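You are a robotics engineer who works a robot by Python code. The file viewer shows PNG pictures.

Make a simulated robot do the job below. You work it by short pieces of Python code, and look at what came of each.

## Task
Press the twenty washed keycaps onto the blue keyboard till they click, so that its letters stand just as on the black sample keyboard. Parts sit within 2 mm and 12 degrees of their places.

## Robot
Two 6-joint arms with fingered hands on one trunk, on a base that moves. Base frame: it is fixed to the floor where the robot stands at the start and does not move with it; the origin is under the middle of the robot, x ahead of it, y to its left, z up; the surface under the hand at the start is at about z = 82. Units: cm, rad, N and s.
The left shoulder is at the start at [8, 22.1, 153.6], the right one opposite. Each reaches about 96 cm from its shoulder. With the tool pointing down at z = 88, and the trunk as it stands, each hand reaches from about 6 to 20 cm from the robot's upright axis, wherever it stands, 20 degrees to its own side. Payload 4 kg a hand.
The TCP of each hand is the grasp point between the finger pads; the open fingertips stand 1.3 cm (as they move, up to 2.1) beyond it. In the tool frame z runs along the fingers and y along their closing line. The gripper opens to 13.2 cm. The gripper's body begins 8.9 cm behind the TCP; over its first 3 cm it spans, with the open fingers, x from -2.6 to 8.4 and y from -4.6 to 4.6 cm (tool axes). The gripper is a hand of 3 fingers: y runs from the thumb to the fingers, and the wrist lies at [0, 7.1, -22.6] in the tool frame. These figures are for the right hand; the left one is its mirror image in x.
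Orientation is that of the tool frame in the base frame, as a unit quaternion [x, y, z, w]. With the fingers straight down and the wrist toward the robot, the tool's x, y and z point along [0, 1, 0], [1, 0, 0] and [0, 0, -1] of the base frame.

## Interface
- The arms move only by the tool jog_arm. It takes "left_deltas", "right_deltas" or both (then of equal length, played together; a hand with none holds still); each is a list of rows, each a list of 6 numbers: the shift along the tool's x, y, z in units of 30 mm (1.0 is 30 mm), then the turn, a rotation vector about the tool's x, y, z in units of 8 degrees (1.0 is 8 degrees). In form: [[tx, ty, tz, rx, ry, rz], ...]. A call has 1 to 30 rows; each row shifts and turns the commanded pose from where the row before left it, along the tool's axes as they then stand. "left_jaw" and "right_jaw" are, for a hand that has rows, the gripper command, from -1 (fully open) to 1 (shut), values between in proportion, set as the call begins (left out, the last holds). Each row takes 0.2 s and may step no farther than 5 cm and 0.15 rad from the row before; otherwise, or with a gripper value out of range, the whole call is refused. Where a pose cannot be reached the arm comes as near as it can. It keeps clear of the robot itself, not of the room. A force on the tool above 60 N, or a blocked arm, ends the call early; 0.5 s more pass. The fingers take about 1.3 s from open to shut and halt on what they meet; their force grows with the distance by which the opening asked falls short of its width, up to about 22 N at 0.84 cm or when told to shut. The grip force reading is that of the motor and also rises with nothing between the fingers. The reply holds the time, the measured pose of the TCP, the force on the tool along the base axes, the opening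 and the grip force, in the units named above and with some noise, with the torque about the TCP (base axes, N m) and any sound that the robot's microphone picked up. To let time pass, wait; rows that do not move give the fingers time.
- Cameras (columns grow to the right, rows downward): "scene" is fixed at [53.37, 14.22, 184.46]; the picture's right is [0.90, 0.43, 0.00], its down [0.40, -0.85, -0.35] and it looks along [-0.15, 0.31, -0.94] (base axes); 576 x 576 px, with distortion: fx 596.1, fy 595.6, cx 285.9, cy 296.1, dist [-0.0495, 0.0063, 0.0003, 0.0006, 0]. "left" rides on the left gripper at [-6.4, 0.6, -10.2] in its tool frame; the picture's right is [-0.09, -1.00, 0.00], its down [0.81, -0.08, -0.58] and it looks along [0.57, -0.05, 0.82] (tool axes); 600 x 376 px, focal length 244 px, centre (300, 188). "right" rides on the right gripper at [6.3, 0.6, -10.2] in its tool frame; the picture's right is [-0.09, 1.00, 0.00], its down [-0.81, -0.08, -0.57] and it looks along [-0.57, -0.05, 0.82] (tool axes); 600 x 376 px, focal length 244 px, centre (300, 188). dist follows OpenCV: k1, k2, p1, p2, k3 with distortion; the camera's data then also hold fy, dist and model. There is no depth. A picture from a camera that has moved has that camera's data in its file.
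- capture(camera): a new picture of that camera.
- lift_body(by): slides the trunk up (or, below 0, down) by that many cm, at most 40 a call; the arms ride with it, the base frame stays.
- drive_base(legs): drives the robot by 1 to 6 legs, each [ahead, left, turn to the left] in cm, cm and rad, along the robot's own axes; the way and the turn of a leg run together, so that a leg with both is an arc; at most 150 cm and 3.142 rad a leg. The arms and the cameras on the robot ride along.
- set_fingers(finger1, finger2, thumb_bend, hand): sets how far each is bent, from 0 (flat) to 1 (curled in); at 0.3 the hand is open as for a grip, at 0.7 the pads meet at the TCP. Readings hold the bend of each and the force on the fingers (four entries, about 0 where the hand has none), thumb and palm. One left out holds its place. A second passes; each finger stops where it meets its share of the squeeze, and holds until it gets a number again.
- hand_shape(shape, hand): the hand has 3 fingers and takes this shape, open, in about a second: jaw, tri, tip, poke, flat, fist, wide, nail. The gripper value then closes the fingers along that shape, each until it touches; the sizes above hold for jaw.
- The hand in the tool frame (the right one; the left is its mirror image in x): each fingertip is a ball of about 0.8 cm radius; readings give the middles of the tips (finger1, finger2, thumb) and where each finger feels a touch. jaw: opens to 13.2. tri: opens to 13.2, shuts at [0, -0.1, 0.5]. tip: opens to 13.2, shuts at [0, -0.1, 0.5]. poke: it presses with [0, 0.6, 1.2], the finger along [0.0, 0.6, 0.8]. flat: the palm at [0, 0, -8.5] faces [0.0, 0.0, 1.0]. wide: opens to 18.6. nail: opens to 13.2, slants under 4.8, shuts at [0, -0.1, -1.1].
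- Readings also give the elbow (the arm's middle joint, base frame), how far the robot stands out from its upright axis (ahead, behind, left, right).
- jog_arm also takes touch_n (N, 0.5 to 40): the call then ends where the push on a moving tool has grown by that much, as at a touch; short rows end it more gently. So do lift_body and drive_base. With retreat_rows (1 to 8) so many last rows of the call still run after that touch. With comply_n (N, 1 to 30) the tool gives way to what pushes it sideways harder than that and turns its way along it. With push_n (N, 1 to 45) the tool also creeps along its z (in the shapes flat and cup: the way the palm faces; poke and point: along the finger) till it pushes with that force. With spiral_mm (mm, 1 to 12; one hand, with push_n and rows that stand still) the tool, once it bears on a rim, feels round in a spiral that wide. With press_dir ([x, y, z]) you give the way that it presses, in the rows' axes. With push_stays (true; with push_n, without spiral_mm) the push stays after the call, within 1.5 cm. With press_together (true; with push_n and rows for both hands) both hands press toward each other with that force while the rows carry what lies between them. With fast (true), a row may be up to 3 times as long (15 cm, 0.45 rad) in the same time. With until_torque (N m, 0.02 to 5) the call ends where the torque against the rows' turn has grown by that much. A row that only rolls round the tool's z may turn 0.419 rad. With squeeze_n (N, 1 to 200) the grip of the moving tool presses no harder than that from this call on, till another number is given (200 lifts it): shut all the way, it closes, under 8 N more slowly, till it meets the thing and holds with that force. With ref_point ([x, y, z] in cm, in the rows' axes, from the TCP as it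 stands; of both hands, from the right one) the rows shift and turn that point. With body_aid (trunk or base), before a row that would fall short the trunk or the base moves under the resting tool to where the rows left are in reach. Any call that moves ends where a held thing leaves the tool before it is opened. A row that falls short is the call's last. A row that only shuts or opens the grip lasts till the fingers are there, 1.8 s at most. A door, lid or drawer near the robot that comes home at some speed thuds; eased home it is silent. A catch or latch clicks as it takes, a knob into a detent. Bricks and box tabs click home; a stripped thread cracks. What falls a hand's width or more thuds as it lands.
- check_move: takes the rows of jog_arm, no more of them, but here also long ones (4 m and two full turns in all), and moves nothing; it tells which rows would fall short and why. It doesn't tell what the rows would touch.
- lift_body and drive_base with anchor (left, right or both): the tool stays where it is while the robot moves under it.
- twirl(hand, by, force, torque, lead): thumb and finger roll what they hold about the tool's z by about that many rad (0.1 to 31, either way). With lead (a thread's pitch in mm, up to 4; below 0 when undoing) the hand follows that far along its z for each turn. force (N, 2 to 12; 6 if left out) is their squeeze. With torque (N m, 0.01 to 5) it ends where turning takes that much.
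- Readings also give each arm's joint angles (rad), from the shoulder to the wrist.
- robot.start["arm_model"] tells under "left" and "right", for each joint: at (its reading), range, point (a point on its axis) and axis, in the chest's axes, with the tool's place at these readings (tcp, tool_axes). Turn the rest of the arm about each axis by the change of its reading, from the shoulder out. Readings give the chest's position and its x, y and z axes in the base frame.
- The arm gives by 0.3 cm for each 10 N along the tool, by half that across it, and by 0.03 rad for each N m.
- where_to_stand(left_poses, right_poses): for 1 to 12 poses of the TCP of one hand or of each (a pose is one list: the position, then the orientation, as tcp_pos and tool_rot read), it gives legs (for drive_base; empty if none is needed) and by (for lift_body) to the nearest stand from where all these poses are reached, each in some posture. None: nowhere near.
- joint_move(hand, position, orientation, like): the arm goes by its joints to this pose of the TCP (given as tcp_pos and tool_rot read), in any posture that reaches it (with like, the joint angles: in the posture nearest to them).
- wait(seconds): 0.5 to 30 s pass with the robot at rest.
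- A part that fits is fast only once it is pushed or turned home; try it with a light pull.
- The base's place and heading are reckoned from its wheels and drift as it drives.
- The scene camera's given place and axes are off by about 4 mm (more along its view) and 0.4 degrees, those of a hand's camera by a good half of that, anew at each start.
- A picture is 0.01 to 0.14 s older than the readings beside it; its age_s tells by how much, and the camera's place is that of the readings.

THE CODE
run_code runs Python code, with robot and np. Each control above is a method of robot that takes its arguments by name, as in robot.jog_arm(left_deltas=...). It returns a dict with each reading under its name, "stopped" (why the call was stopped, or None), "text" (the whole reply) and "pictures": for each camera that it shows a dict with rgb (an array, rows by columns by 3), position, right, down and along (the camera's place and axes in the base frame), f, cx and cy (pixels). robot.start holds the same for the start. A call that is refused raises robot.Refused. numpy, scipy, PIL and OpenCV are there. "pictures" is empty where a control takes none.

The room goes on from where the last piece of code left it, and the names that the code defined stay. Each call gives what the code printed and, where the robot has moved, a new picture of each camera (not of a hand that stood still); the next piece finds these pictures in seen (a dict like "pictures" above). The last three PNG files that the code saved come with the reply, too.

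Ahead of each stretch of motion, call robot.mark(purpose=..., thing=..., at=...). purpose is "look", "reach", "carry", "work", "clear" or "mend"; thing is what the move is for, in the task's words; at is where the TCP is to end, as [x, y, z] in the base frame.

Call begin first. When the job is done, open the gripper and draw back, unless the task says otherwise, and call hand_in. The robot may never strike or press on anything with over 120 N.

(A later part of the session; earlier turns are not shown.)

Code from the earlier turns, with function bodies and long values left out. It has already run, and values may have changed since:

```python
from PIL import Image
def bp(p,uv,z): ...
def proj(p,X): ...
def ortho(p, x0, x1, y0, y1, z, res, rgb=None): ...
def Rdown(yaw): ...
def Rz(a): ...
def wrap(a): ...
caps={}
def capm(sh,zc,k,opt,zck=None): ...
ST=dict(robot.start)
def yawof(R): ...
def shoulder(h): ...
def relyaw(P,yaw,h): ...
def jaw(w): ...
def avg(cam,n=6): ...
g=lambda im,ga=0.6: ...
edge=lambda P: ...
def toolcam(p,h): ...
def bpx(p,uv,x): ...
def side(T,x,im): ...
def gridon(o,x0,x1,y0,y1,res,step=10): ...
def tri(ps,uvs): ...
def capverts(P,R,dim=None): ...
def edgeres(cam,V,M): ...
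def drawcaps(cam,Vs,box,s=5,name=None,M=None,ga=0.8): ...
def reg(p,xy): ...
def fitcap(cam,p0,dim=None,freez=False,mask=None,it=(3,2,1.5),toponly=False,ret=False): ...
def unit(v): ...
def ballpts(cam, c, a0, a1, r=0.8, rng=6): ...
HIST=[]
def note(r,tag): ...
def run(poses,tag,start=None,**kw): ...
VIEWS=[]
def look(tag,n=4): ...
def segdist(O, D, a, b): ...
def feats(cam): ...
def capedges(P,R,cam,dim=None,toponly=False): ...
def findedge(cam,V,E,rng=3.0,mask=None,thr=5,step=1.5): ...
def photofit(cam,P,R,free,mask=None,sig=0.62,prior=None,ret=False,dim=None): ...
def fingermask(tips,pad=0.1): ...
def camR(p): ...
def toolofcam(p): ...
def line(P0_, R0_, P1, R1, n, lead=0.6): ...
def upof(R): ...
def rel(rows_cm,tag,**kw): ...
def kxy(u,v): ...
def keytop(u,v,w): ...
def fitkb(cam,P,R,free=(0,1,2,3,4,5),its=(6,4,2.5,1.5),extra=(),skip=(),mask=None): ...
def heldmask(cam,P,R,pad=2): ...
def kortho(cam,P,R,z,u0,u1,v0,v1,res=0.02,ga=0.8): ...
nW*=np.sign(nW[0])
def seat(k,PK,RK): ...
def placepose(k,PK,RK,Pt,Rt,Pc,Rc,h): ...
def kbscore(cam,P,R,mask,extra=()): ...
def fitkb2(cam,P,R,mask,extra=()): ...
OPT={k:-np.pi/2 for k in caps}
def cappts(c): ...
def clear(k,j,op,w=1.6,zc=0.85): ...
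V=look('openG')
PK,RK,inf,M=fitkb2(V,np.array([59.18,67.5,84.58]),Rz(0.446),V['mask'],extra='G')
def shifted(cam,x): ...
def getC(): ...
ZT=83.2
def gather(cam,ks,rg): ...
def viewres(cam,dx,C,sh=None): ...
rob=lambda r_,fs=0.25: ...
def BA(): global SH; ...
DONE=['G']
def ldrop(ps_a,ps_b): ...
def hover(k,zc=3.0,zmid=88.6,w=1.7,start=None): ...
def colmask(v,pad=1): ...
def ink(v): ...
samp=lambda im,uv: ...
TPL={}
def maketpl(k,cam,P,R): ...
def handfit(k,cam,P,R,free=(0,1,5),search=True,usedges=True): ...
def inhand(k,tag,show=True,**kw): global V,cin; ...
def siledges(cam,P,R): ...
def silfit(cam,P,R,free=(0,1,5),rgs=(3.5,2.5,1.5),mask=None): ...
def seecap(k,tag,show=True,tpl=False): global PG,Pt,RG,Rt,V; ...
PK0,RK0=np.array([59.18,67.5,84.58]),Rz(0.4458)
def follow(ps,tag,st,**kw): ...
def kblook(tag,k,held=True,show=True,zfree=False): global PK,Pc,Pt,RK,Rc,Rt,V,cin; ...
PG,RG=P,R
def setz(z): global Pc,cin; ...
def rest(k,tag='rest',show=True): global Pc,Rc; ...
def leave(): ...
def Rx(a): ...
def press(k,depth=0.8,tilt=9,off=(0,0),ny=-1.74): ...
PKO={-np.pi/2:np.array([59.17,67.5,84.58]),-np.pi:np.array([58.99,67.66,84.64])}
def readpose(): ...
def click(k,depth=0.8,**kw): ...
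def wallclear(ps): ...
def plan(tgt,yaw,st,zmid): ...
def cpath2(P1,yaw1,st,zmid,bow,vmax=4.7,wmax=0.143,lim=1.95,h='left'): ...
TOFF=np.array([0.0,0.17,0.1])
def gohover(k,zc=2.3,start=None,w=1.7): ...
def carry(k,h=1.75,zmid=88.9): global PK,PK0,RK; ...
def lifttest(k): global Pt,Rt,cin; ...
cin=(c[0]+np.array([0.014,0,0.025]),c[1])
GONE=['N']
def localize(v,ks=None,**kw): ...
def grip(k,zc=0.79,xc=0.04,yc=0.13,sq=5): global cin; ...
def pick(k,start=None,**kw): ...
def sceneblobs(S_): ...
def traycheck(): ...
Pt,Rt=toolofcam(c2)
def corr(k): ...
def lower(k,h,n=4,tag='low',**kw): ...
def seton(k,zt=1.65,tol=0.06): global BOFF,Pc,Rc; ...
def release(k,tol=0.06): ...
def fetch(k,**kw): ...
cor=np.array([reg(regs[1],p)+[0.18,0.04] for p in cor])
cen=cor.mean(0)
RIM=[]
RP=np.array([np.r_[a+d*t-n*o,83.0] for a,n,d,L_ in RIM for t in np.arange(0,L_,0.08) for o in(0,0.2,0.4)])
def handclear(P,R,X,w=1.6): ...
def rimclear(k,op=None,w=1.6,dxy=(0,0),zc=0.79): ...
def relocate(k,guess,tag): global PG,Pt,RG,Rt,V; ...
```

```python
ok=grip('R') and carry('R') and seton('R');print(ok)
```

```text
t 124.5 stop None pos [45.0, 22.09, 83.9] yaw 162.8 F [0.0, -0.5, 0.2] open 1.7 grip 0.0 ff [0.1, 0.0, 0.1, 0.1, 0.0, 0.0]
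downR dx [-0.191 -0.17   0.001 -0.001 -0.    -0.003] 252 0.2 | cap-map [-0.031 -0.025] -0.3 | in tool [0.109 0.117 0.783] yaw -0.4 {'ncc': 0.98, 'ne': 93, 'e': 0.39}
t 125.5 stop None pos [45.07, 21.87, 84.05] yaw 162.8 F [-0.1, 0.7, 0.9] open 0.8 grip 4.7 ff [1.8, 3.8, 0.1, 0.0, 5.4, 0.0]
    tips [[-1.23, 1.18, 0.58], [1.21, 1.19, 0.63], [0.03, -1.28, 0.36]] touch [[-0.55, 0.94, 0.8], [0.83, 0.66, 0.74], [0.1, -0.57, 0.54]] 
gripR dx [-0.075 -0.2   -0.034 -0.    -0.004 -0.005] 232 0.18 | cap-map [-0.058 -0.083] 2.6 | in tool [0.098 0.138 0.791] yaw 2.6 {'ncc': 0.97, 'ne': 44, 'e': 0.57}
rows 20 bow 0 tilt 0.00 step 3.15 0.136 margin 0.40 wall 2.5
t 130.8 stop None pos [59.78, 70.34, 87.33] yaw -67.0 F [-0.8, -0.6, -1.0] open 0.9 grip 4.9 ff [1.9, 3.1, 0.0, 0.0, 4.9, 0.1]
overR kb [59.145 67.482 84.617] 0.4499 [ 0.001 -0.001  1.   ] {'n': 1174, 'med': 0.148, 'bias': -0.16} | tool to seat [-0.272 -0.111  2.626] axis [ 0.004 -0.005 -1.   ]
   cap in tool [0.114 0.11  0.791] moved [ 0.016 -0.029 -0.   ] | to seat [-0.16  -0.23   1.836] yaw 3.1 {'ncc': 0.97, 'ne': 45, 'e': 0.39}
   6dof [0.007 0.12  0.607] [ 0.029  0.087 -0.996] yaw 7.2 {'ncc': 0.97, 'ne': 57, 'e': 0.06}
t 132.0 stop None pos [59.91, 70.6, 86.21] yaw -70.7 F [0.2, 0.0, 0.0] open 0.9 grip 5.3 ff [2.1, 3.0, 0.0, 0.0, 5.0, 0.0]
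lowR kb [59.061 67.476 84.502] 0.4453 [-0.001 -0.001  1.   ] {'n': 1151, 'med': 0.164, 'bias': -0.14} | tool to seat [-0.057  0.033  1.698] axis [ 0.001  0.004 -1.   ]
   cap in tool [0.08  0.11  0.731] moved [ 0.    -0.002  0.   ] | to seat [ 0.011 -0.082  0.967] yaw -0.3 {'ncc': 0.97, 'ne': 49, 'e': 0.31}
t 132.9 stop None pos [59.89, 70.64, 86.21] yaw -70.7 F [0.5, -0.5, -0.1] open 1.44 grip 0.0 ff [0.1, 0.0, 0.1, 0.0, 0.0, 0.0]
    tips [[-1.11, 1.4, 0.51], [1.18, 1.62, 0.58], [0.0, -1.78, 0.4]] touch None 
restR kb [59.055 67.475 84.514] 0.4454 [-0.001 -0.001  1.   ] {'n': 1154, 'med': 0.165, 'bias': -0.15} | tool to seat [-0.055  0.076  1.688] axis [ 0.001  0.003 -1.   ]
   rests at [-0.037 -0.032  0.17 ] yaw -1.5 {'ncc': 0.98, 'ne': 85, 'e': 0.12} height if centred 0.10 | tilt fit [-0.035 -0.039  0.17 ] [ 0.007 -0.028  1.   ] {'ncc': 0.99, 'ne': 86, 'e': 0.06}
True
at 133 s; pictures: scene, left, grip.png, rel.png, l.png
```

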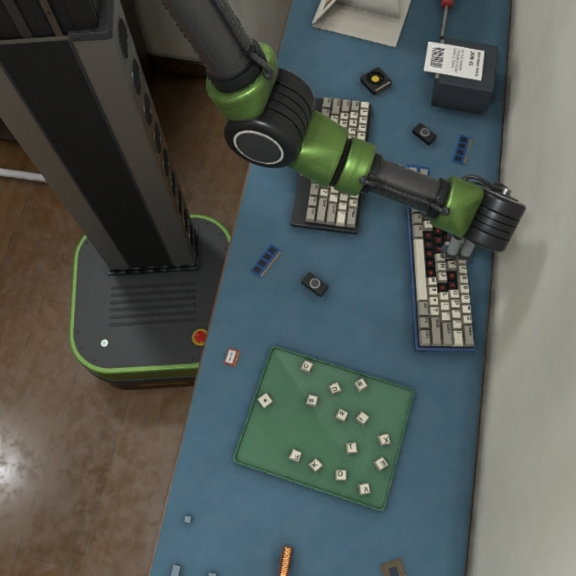

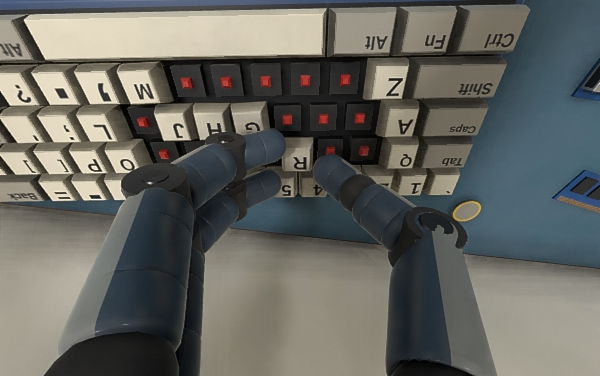

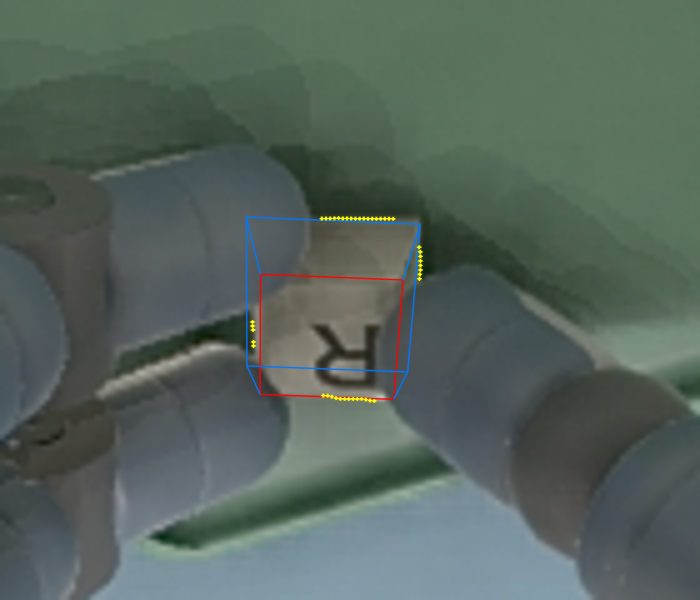

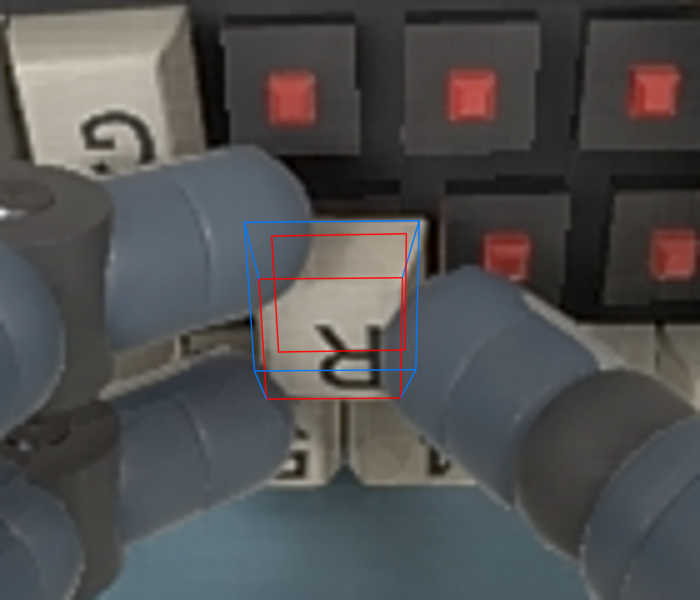

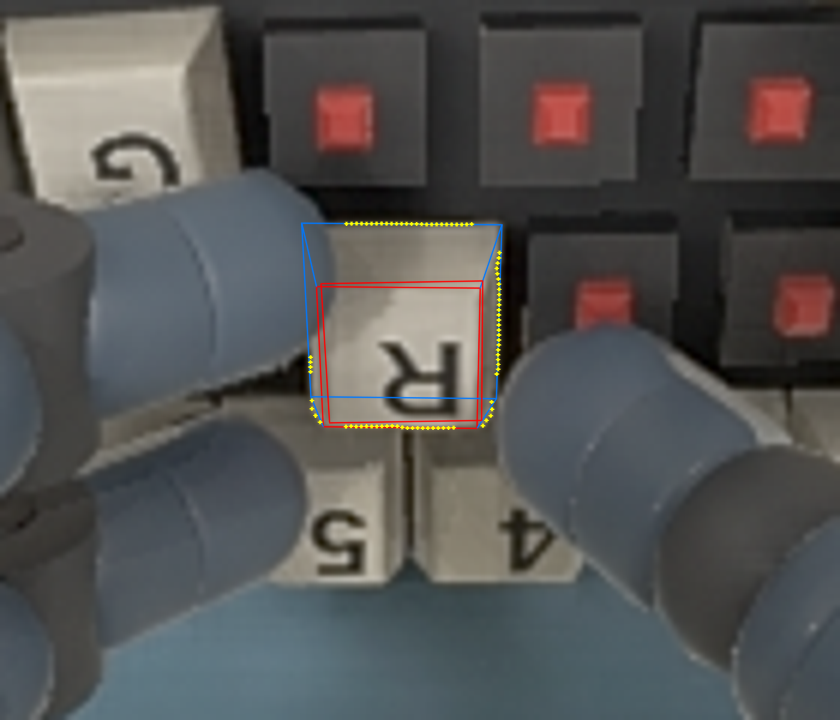

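```python
def safe(k):
    d=min([rimclear(k)]+[clear(k,j,OPT[k],zc=0.79) for j in caps if j not in DONE+GONE+[k]]);print(k,'pick clearance %.2f'%d);return d>0.05
def fetch(k,**kw): return k not in traycheck() and safe(k) and pick(k,start=readpose(),**kw) and carry(k) and seton(k)
ok=click('R') and fetch('K');print(ok,DONE)
```

```text
t 136.1 stop None pos [60.36, 69.22, 86.84] yaw -70.7 F [0.4, 0.7, -0.1] open 1.61 grip 0.2 ff [0.1, 0.1, 0.1, 0.1, 0.0, 0.1]
   heard snap
tray 14 blobs; off: []
K pick clearance 0.71
rows 21 bow 0 tilt 0.29 step 2.65 0.139 margin 0.06 wall 3.0
t 141.5 stop None pos [54.63, 24.43, 85.35] yaw 67.5 F [0.4, 0.3, 1.0] open 1.69 grip 0.1 ff [0.0, 0.0, 0.1, 0.0, 0.0, 0.0]
hoverK dx [-0.197 -0.434 -0.135  0.003  0.    -0.002] 484 0.27 | cap-map [0.03  0.001] -0.1 | in tool [0.088 0.091 2.179] yaw 0.2 {'ne': 80, 'e': 0.13, 'b': 0.14}
t 142.9 stop None pos [54.47, 24.37, 84.01] yaw 68.1 F [0.4, 0.9, -0.9] open 1.69 grip 0.2 ff [0.1, 0.0, 0.0, 0.0, 0.0, 0.0]
downK dx [-0.216 -0.359 -0.11   0.005  0.003  0.   ] 515 0.25 | cap-map [ 0.031 -0.006] 0.2 | in tool [-0.004  0.121  0.802] yaw -0.1 {'ncc': 0.98, 'ne': 100, 'e': 0.21}
t 144.0 stop None pos [54.52, 24.38, 84.05] yaw 68.1 F [-0.9, -0.7, 1.7] open 0.77 grip 3.3 ff [1.1, 1.9, 0.0, 0.1, 3.6, 0.1]
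    tips [[-1.09, 1.21, 0.55], [1.25, 1.19, 0.59], [0.06, -1.27, 0.41]] touch [[-0.77, 0.81, 0.89], [0.86, 0.82, 0.78], [-0.03, -0.63, 0.65]] 
gripK dx [-0.212 -0.354 -0.098  0.005  0.002  0.   ] 477 0.26 | cap-map [0.035 0.03 ] 2.2 | in tool [0.051 0.126 0.853] yaw 1.9 {'ncc': 0.97, 'ne': 56, 'e': 0.42}
rows 21 bow 0 tilt 0.29 step 2.60 0.140 margin 0.06 wall 2.9
t 145.7 stop stopped in row 7 (left hand): the held thing left the tool; the commanded pose is now the measured one pos [55.61, 30.46, 88.83] yaw 46.6 F [-0.3, 0.0, -0.1] open 0.0 grip 4.7 ff [0.0, 0.0, 0.1, 0.0, 0.1, 0.1]
    ['stopped in row 7 (left hand): the held thing left the tool; the commanded pose is now the measured one']
False ['G', 'J', 'H', 'M', 'Y', 'R']
at 146 s; pictures: scene, left, hove.png, grip.png
```

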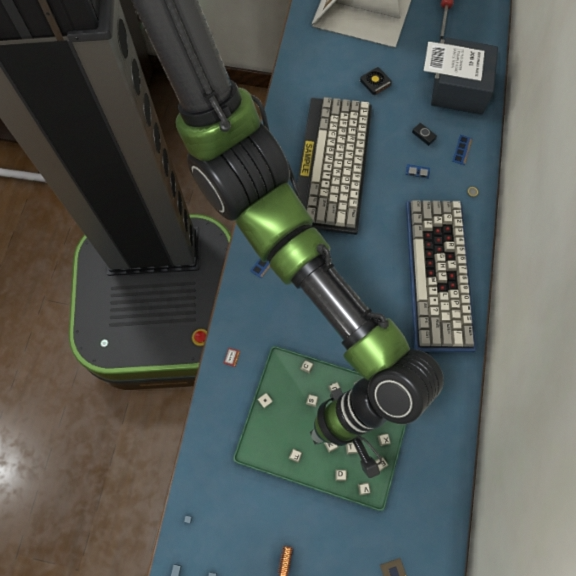

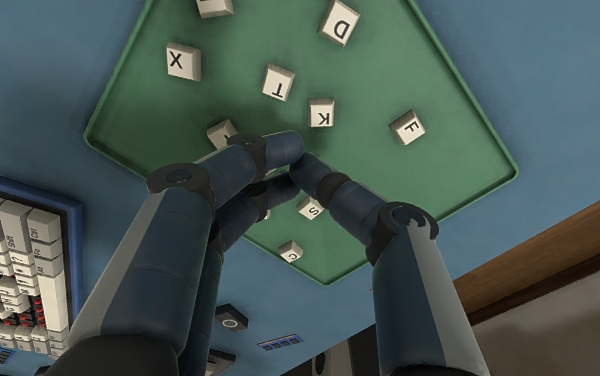

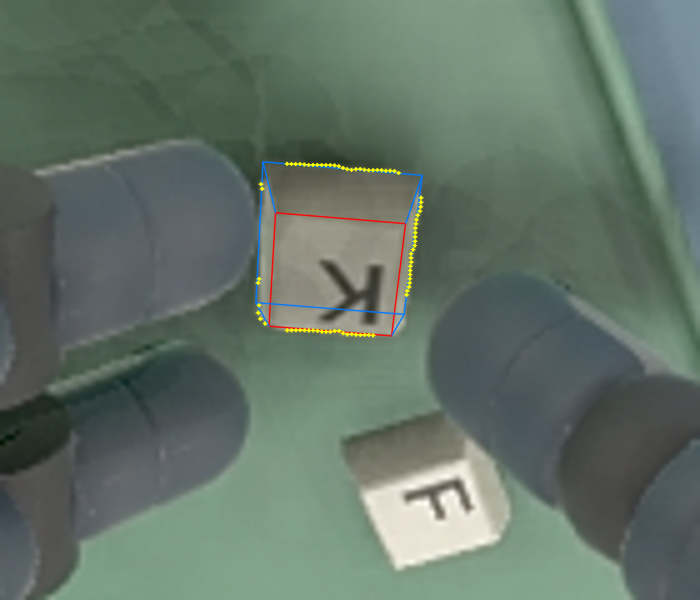

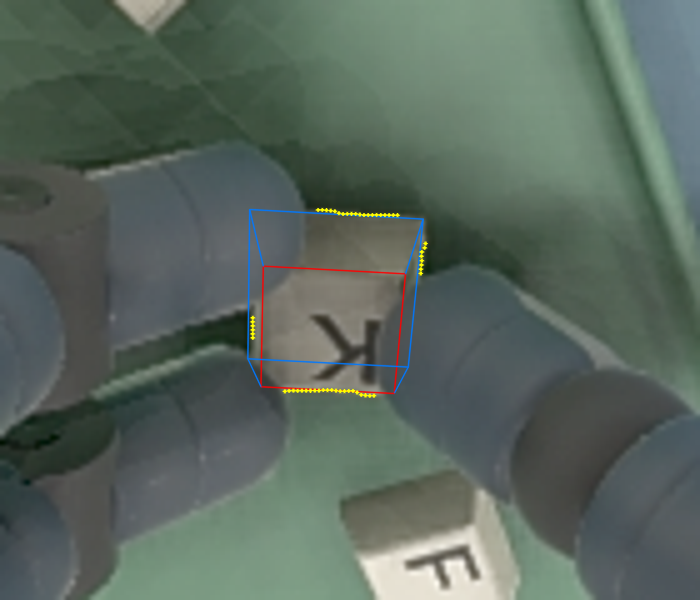

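```python
V=look('lostK');V['mask']=fingermask(V['tips'],0.15)
c2,n,e=localize(V,[j for j in caps if j not in DONE+GONE+['K']]);Pt,Rt=toolofcam(c2);print(V['dx'],n,e,Pt,Rt[:,2])
P=bp(c2,[(321,116)],ZT)[0];best=None;X,t,_=TPL['K'];I=ink(c2)
for a in np.arange(0,6.28,0.08):
    for ex in np.arange(-0.3,0.31,0.1):
        for ey in np.arange(-0.3,0.31,0.1):
            s=np.corrcoef(samp(I,proj(c2,P+[ex,ey,0]+X@Rz(a).T)),t)[0,1]
            if best is None or s>best[0]:best=(s,P+[ex,ey,0],Rz(a))
P,R,inf,M=silfit(c2,best[1],best[2]);print(best[0],P,np.degrees(upof(R)),inf);caps['K'].update(x=P[0],y=P[1],up=upof(R))
drawcaps(c2,[capverts(P,R)],(240,50,440,190),5,'l.png',M,ga=0.7)
print({j:round(clear('K',j,OPT['K'],zc=0.7),2) for j in 'TWIFDS'})
for zc in(153.5,):print(capm(shoulder('left')[:2],zc,'K',OPT['K']),np.degrees(relyaw(P,upof(R)+OPT['K'],'left')))
for H_ in HIST:
    if H_['tag'][:4]=='grip': print(H_['tag'],H_['r']['left_opening'],H_['r']['left_bend'],H_['r']['left_contact_force'])
for v in VIEWS:
    if v['tag'][:4]=='grip' and 'dx' in v:
        c=shifted(v,v['dx']);T=toolofcam(c);print(v['tag'],'tool z map %.2f cam %.2f tcp %.2f'%(T[0][2],toolofcam(v)[0][2],v['tcp'][0][2]))
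Image.fromarray(np.hstack([np.array(Image.fromarray(g(v['rgb'],0.55)[125:200,262:337]).resize((300,300),Image.BICUBIC)) for v in VIEWS if v['tag'] in('gripG','gripH','gripN','gripY','gripK')])).save('l1.png')
```

```text
[-0.229 -0.171 -0.071 -0.001  0.003  0.002] 306 0.26 [55.535 30.059 88.874] [ 0.005 -0.003 -1.   ]
0.8364472878312652 [55.406 28.28  83.2  ] 143.6226835824081 {'ne': 77, 'e': 0.11, 'b': -0.39}
{'T': np.float64(-0.25), 'W': np.float64(1.4), 'I': np.float64(2.64), 'F': np.float64(1.69), 'D': np.float64(2.77), 'S': np.float64(4.86)}
0.21606325734796172 88.51761433137031
gripG 0.85 [0.67, 0.67, 0.68] [0.0, 0.0, 0.5]
gripJ 0.85 [0.68, 0.68, 0.67] [-1.0, 0.7, 0.3]
gripJ 0.85 [0.68, 0.68, 0.67] [0.3, 0.2, 0.7]
gripH 0.8 [0.68, 0.68, 0.67] [0.5, 0.7, 0.4]
gripM 0.84 [0.68, 0.68, 0.67] [0.0, 0.1, 0.3]
gripN 0.8 [0.67, 0.68, 0.68] [0.4, -0.3, 0.5]
gripY 0.91 [0.68, 0.67, 0.67] [0.2, -0.7, 0.6]
gripR 0.8 [0.68, 0.67, 0.67] [-0.1, 0.7, 0.9]
gripK 0.77 [0.67, 0.67, 0.67] [-0.9, -0.7, 1.7]
gripG tool z map 84.05 cam 84.07 tcp 83.96
gripJ tool z map 84.20 cam 84.28 tcp 84.14
gripJ tool z map 84.12 cam 84.18 tcp 84.13
gripH tool z map 84.06 cam 84.22 tcp 84.05
gripM tool z map 84.08 cam 84.30 tcp 84.10
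gripN tool z map 84.15 cam 84.17 tcp 84.12
gripY tool z map 83.99 cam 84.25 tcp 84.00
gripR tool z map 83.99 cam 84.03 tcp 84.05
gripK tool z map 84.05 cam 84.13 tcp 84.05
at 146 s; pictures: l.png, l1.png
```

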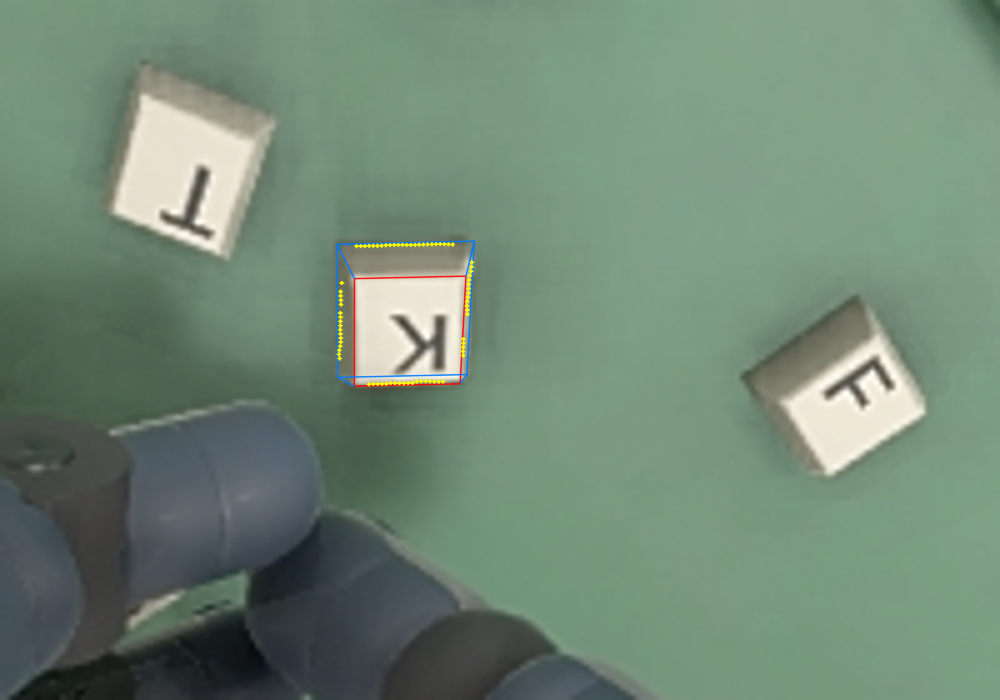

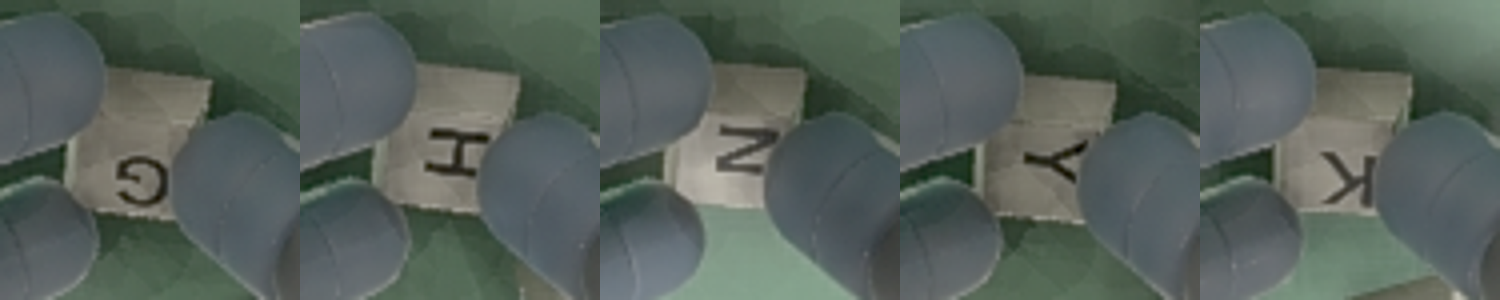

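```python
import inspect
S=avg('scene',4);Image.fromarray(S['rgb']).resize((1152,1152),Image.BICUBIC).save('s.png')
o=ortho(S,38,68,17,43,83.0,0.03);Image.fromarray(o).save('o.png')
L=avg('left',3);Image.fromarray(L['rgb']).resize((1200,752),Image.BICUBIC).save('l.png')
print({k:(round(c['x'],2),round(c['y'],2),round(np.degrees(c['up']))) for k,c in caps.items() if k not in DONE});print({k:round(np.degrees(v)) for k,v in OPT.items()},DONE,GONE,TOFF)
print(readpose(),ST['left_fingertips'],ST['left_opening'])
for k in caps:
    if k not in DONE:
        print(k,'rim %.2f'%rimclear(k,zc=0.72),'caps',sorted([(round(clear(k,j,OPT[k],zc=0.72),2),j) for j in caps if j not in DONE+[k]])[:2])
```

```text
{'X': (np.float64(63.01), np.float64(33.1), -51), 'E': (np.float64(64.07), np.float64(29.23), -32), 'V': (np.float64(63.23), np.float64(24.26), -56), 'I': (np.float64(58.26), np.float64(34.72), 169), 'T': (np.float64(58.63), np.float64(29.36), 122), 'D': (np.float64(58.9), np.float64(24.62), 117), 'B': (np.float64(55.63), np.float64(39.9), 146), 'W': (np.float64(54.9), np.float64(33.61), 89), 'K': (np.float64(55.41), np.float64(28.28), 144), 'U': (np.float64(51.86), np.float64(37.29), -130), 'F': (np.float64(50.81), np.float64(24.11), -87), 'S': (np.float64(49.26), np.float64(33.63), -170), 'C': (np.float64(45.85), np.float64(38.4), 179), 'N': (np.float64(42.97), np.float64(29.49), 4)}
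{'G': -90, 'X': -90, 'E': -90, 'V': -90, 'I': -90, 'T': -90, 'D': -90, 'B': -90, 'W': -90, 'M': -180, 'K': -90, 'U': -90, 'F': -90, 'S': -90, 'Y': -180, 'H': -180, 'C': -90, 'J': -180, 'N': -180, 'R': -90} ['G', 'J', 'H', 'M', 'Y', 'R'] ['N'] [0.   0.17 0.1 ]
(array([55.811, 30.323, 88.884]), array([[-0.731,  0.682,  0.007],
       [ 0.682,  0.731, -0.002],
       [-0.007,  0.004, -1.   ]])) [[-1.21, 0.54, 0.52], [1.25, 0.53, 0.44], [-0.07, -0.57, 0.41]] 0.0
X rim -0.04 caps [(np.float64(0.71), 'E'), (np.float64(1.37), 'I')]
E rim -0.04 caps [(np.float64(0.89), 'V'), (np.float64(1.33), 'X')]
V rim -0.24 caps [(np.float64(0.36), 'D'), (np.float64(1.9), 'E')]
I rim 3.48 caps [(np.float64(1.27), 'W'), (np.float64(1.32), 'T')]
T rim 9.00 caps [(np.float64(-0.3), 'K'), (np.float64(1.31), 'E')]
D rim 1.48 caps [(np.float64(0.33), 'V'), (np.float64(1.46), 'T')]
B rim -0.34 caps [(np.float64(0.7), 'U'), (np.float64(2.31), 'W')]
W rim 9.00 caps [(np.float64(0.01), 'I'), (np.float64(1.33), 'S')]
K rim 9.00 caps [(np.float64(-0.24), 'T'), (np.float64(1.41), 'W')]
U rim 0.59 caps [(np.float64(0.69), 'W'), (np.float64(1.91), 'S')]
F rim 1.91 caps [(np.float64(2.73), 'K'), (np.float64(3.2), 'D')]
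S rim 3.38 caps [(np.float64(0.8), 'U'), (np.float64(1.55), 'C')]
C rim -0.36 caps [(np.float64(2.2), 'S'), (np.float64(3.64), 'U')]
N rim 0.15 caps [(np.float64(3.24), 'S'), (np.float64(5.42), 'F')]
at 146 s; pictures: s.png, o.png, l.png
```

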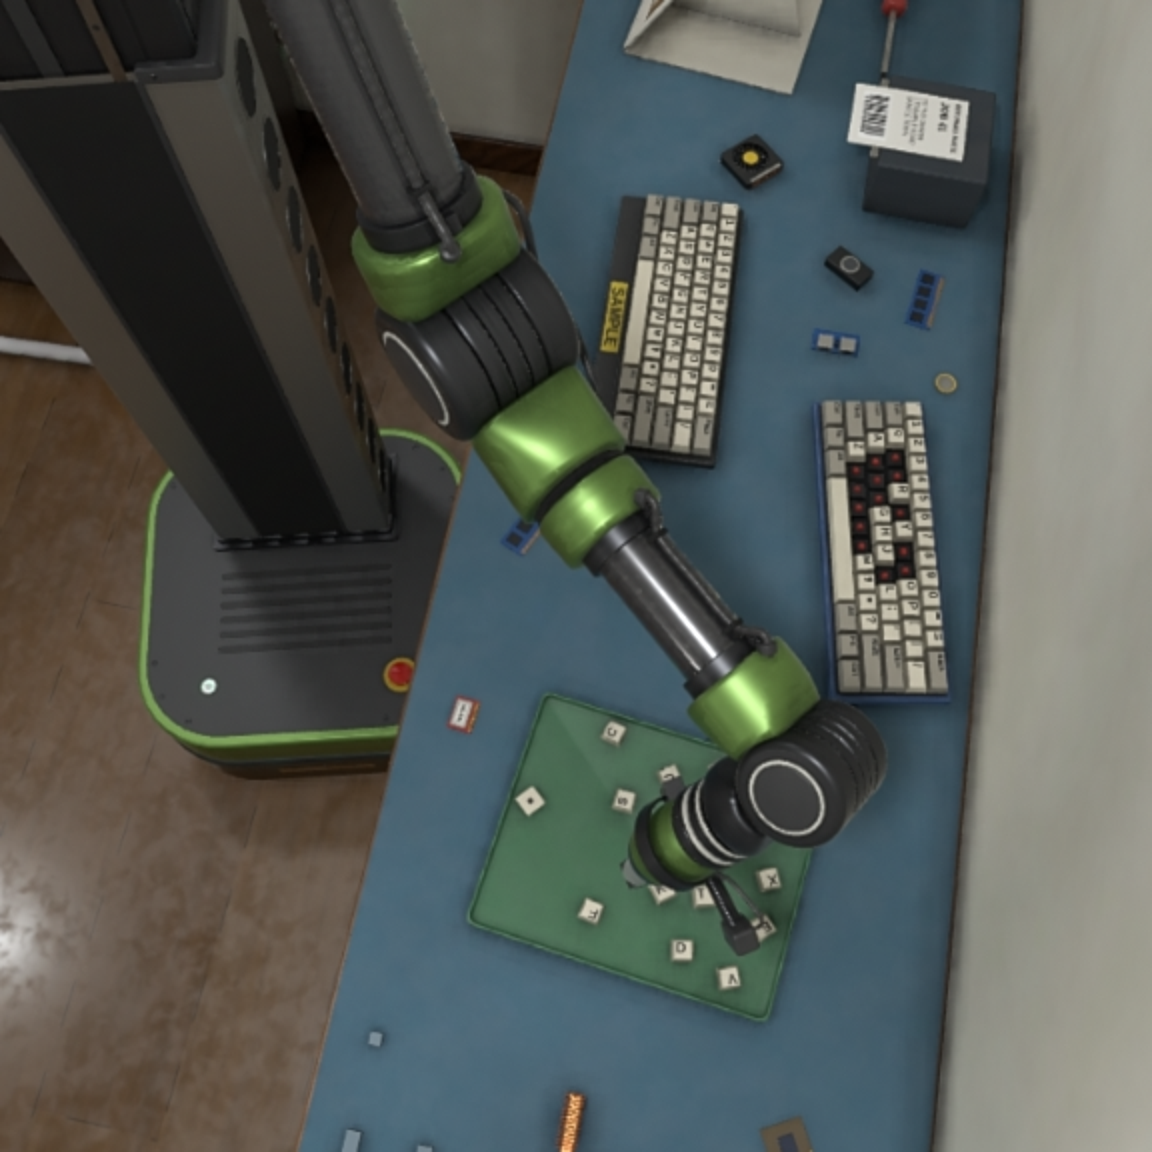

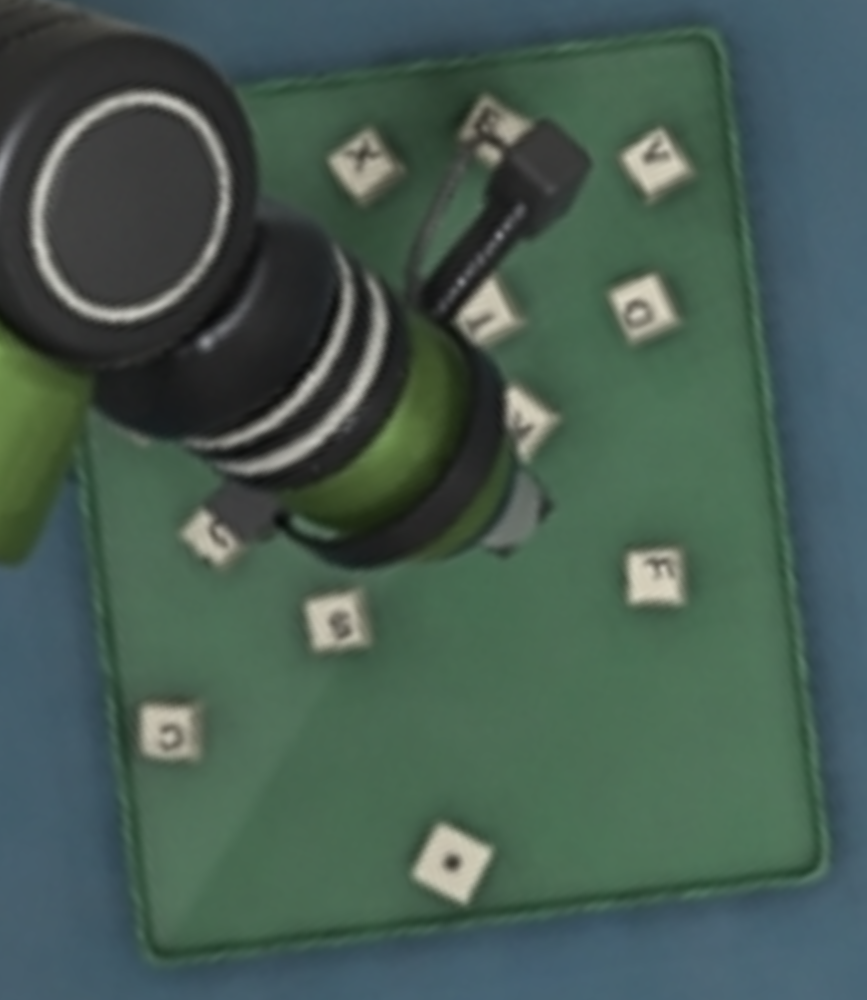

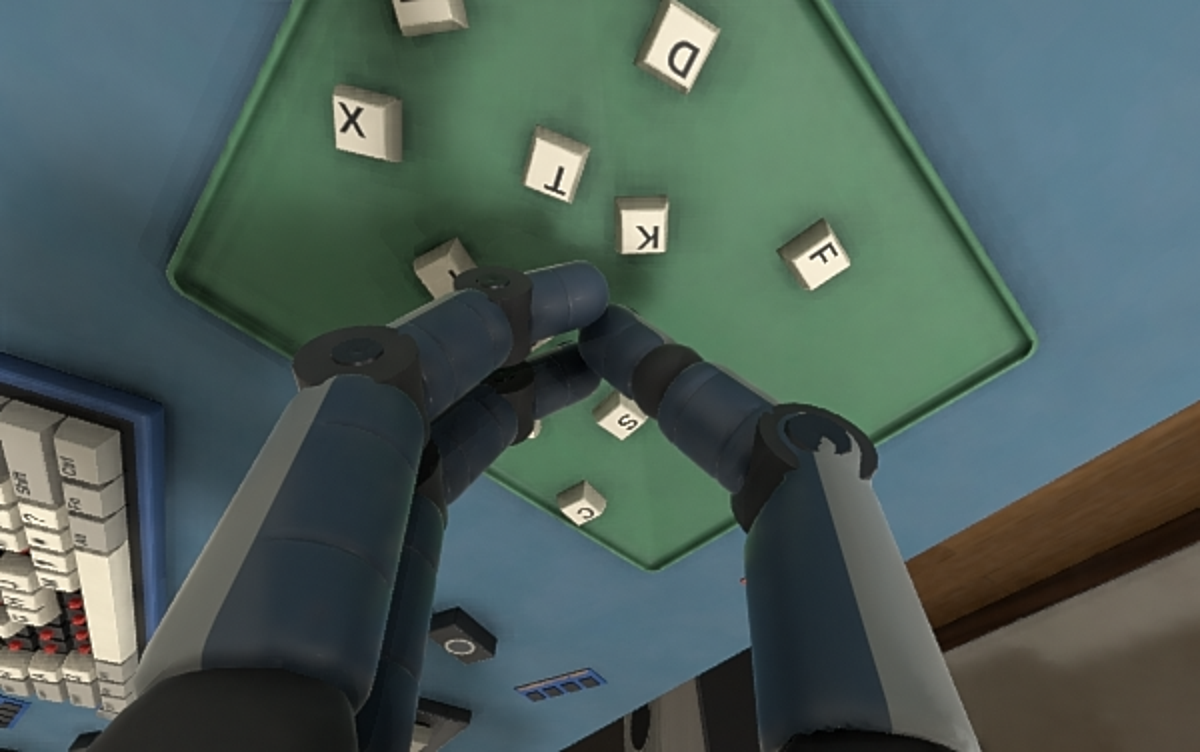

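```python
def grip(k,zc=0.70,xc=0.04,yc=0.13,sq=5,z1=0.83):
    global cin
    R1=Rdown(upof(RG)+OPT[k]);P1=PG-R1@np.array([xc,yc,z1])
    robot.mark(purpose='reach',thing='keycap '+k,at=[float(x) for x in P1-[0,0,z1-zc]])
    r=run(line(Pt,Rt,P1,R1,4),'down'+k,start=(Pt,Rt))
    seecap(k,'down'+k,tpl=True,show=False);o=Rt.T@(PG-Pt)-[xc,yc,zc]
    if max(r['left_finger forces'])>0.6:
        print('touching',r.get('left_touch'),r['left_finger forces'])
        if o[2]>0.13 or max(r['left_finger forces'])>4:return False
    if np.abs(o[:2]).max()>0.25 or abs(o[2])>0.33:return False
    o[np.abs(o)<0.03]=0
    return shut(k,o,sq)
def shut(k,o,sq=5):
    global cin
    r=rel([list(o)],'grip'+k,left_jaw=1.0,squeeze_n=sq)
    seecap(k,'grip'+k,tpl=True);cin=Rt.T@(PG-Pt),Rt.T@RG
    return r['left_opening']>0.72 and cin[0][2]<0.81
src=inspect.getsource(cpath2).replace("zl=np.clip(np.minimum(np.linalg.norm(Ps[1:]-P0_,axis=1),np.linalg.norm(Ps[1:]-P1,axis=1))/5,0,1)","zl=np.clip(np.minimum(np.linalg.norm(Ps[1:]-P0_,axis=1)/5-GENTLE,np.linalg.norm(Ps[1:]-P1,axis=1)/5),-0.34,1)")
exec(src);GENTLE=0
def carry(k,h=1.75,zmid=88.3):
    global PK,RK,PK0,GENTLE
    PK0=PKO[OPT[k]];PK,RK=PK0,RK0;st=readpose()
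    yaw=upof(RK)+OPT[k]-wrap(upof(Rt@cin[1])+OPT[k]-yawof(Rt))
    tgt=seat(k,PK,RK)+[0,0,h]-Rdown(yaw)@cin[0];GENTLE=0.4
    try: ps=plan(tgt,yaw,st,zmid)
    finally: GENTLE=0
    robot.mark(purpose='carry',thing='keycap '+k,at=[float(x) for x in tgt-[0,0,h-0.8]])
    return follow(ps,'carry'+k,st)
ok=safe('I') and pick('I',start=readpose());print(ok)
```

```text
I pick clearance 1.29
rows 7 bow 0 tilt 0.00 step 1.98 0.123 margin 0.36 wall 11.1
t 147.9 stop None pos [58.07, 34.79, 85.53] yaw 78.6 F [-0.3, -0.3, 0.1] open 1.63 grip 0.0 ff [0.1, 0.0, 0.0, 0.0, 0.0, 0.0]
hoverI dx [-0.204 -0.343  0.001  0.    -0.002 -0.001] 584 0.21 | cap-map [0.025 0.06 ] 0.1 | in tool [-0.118  0.307  2.419] yaw 0.2 {'ne': 74, 'e': 0.12, 'b': 0.15}
t 149.2 stop None pos [58.31, 35.02, 83.99] yaw 79.0 F [0.2, -0.2, 0.4] open 1.63 grip 0.1 ff [0.1, 0.0, 0.0, 0.0, 0.1, 0.1]
downI dx [-0.1   -0.289  0.011  0.    -0.004 -0.001] 667 0.22 | cap-map [0.03  0.047] -0.2 | in tool [0.056 0.026 0.832] yaw -0.5 {'ncc': 0.98, 'ne': 100, 'e': 0.27}
t 150.0 stop None pos [58.38, 34.89, 83.99] yaw 79.0 F [-0.1, 0.7, 0.9] open 0.93 grip 4.8 ff [2.5, 1.6, 0.0, 0.0, 3.9, 0.0]
    tips [[-1.19, 1.19, 0.52], [1.26, 1.38, 0.54], [-0.03, -1.29, 0.35]] touch [[-0.76, 0.89, 0.76], [0.69, 0.88, 0.85], [-0.01, -0.47, 0.56]] 
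gripI dx [-0.168 -0.336 -0.055  0.001 -0.004 -0.001] 652 0.21 | cap-map [-0.017  0.082] -2.3 | in tool [0.056 0.199 0.791] yaw -2.5 {'ncc': 0.98, 'ne': 52, 'e': 0.34}
True
at 150 s; pictures: scene, left, hove.png, grip.png
```

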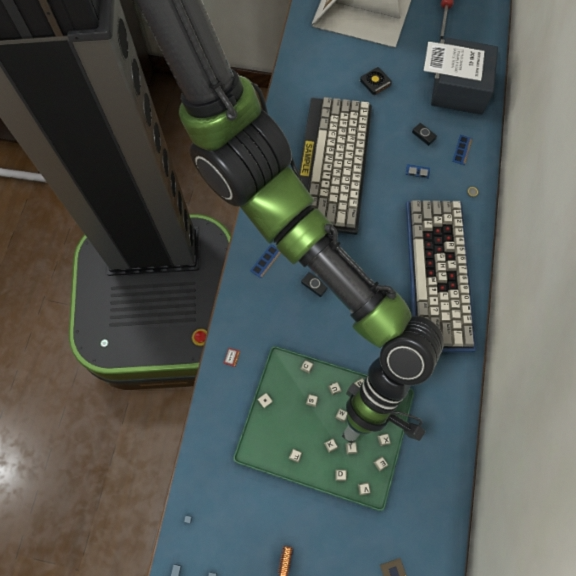

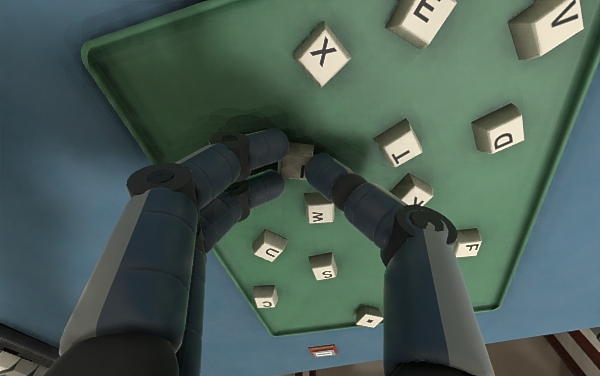

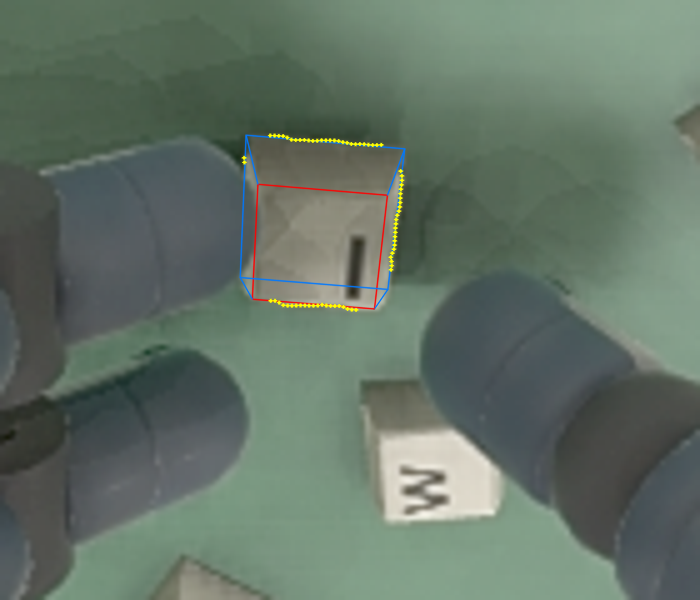

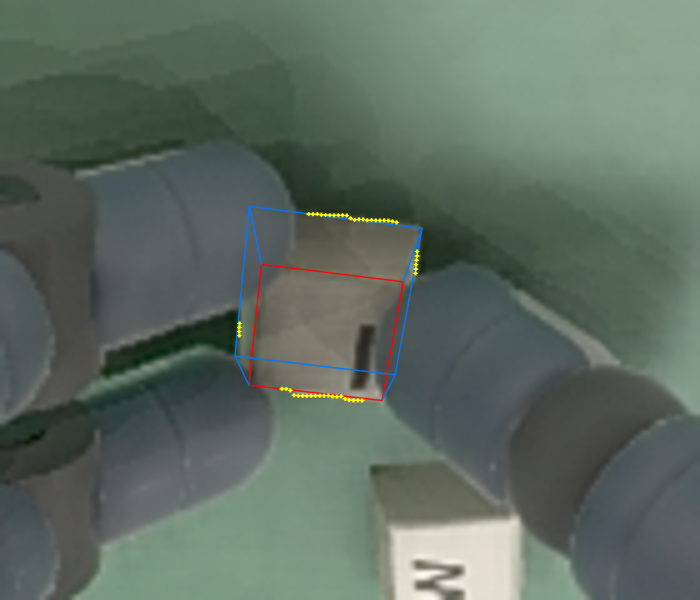

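```python
ok=carry('I') and seton('I');print(ok)
```

```text
rows 22 bow 0 tilt 0.24 step 2.01 0.141 margin 0.06 wall 0.3
t 155.8 stop None pos [62.8, 63.62, 86.71] yaw -62.1 F [-0.2, -0.8, 0.2] open 0.82 grip 5.3 ff [2.5, 1.9, 0.1, 0.1, 4.0, 0.1]
overI kb [59.221 67.524 84.653] 0.4461 [ 0.001 -0.001  1.   ] {'n': 1250, 'med': 0.148, 'bias': -0.16} | tool to seat [-0.429  0.032  2.292] axis [ 0.007 -0.004 -1.   ]
   cap in tool [0.035 0.172 0.791] moved [-0.021 -0.027 -0.   ] | to seat [-0.381 -0.141  1.502] yaw 0.6 {'ncc': 0.8, 'ne': 55, 'e': 0.18}
   6dof [-0.001  0.193  0.725] [-0.006  0.055 -0.998] yaw -0.3 {'ncc': 0.86, 'ne': 52, 'e': 0.1}
t 156.8 stop None pos [63.11, 64.01, 86.23] yaw -63.1 F [-0.5, 0.2, 0.3] open 0.82 grip 4.4 ff [2.4, 1.9, 0.0, 0.0, 4.0, 0.0]
lowI kb [59.127 67.476 84.712] 0.4471 [ 0.002 -0.001  1.   ] {'n': 1327, 'med': 0.168, 'bias': -0.16} | tool to seat [0.001 0.147 1.708] axis [ 0.005 -0.003 -1.   ]
   cap in tool [0.01  0.18  0.731] moved [0.009 0.006 0.   ] | to seat [ 0.018 -0.035  0.978] yaw -1.1 {'ncc': 0.83, 'ne': 50, 'e': 0.08}
t 157.8 stop None pos [63.09, 64.01, 86.22] yaw -63.1 F [-0.8, 0.4, 0.4] open 1.55 grip 0.0 ff [0.0, 0.0, 0.1, 0.1, 0.0, 0.0]
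    tips [[-1.23, 1.75, 0.47], [1.23, 1.59, 0.55], [-0.03, -1.72, 0.41]] touch None 
restI kb [59.125 67.485 84.709] 0.447 [ 0.002 -0.001  1.   ] {'n': 1318, 'med': 0.168, 'bias': -0.16} | tool to seat [-0.018  0.147  1.701] axis [ 0.005 -0.003 -1.   ]
   rests at [-0.013 -0.02   0.17 ] yaw -2.2 {'ncc': 0.99, 'ne': 83, 'e': 0.09} height if centred 0.14 | tilt fit [-0.017 -0.029  0.17 ] [-0.009 -0.025  1.   ] {'ncc': 0.99, 'ne': 89, 'e': 0.09}
True
at 158 s; pictures: scene, left, rel.png, l.png
```

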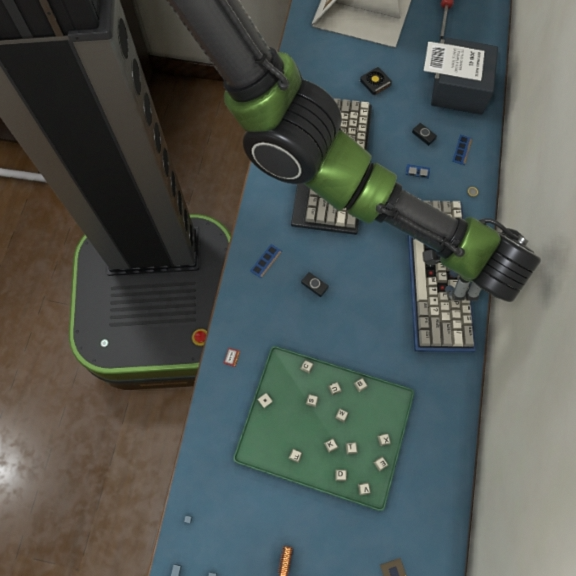

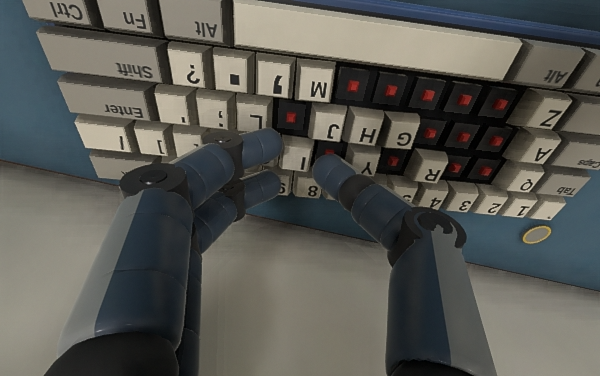

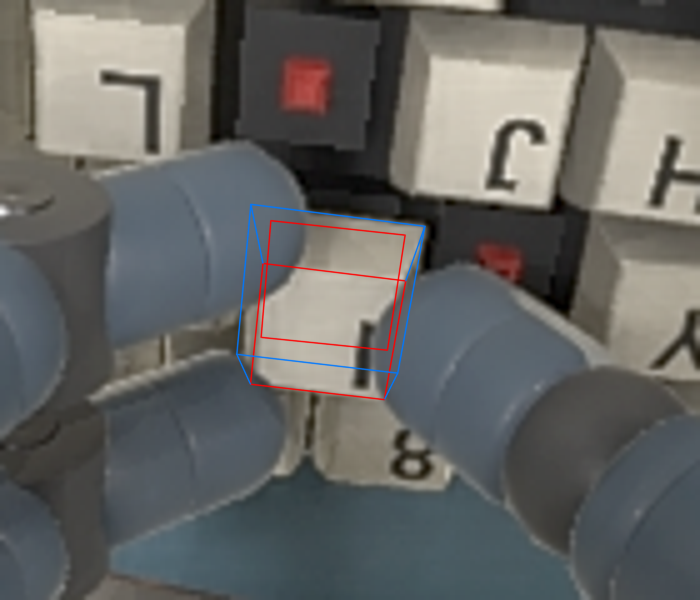

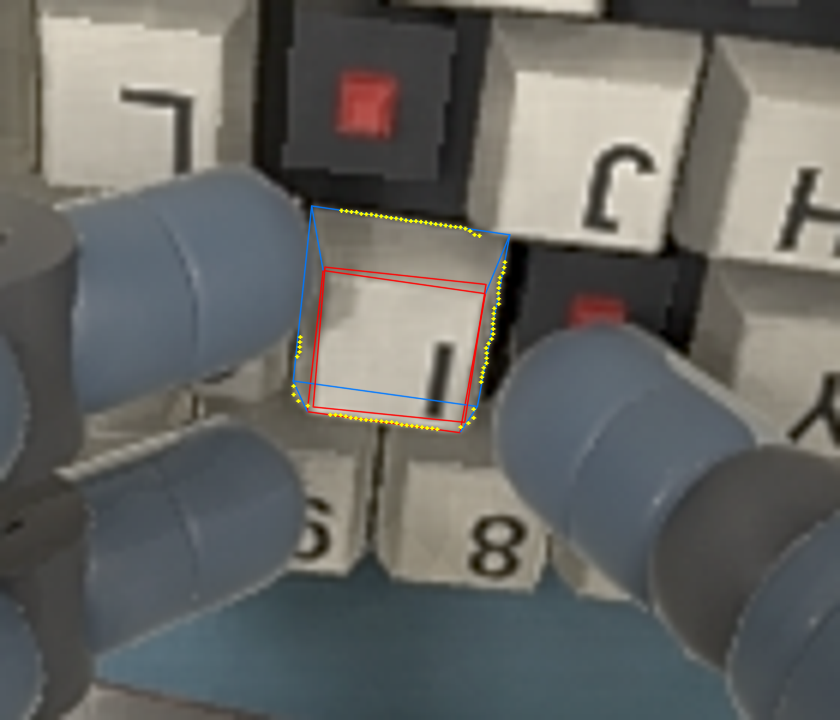

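```python
print(nW)
o=press('I',ny=-1.62);print([round(wallclear([p]),2) for p in o[0]],wallclear([(Pt,Rt)]))
for k in 'RYUWET':
    print(k,round(wallclear([(seat(k,PK,RK)+[0,0,1.65],Rdown(upof(RK)+OPT[k]))]),2))
S=avg('scene',4);Image.fromarray(S['rgb'][170:370,400:576]).resize((880,1000),Image.BICUBIC).save('s.png')
```

```text
[0.961 0.276]
[np.float64(0.87), np.float64(1.01), np.float64(1.15), np.float64(1.2), np.float64(1.2), np.float64(1.2), np.float64(1.2), np.float64(1.2), np.float64(1.2), np.float64(1.2), np.float64(1.2), np.float64(1.2)] 0.8004099280522778
R 2.11
Y 1.52
U 1.15
W 2.74
E 2.42
T 1.79
at 158 s; pictures: scene, s.png
```

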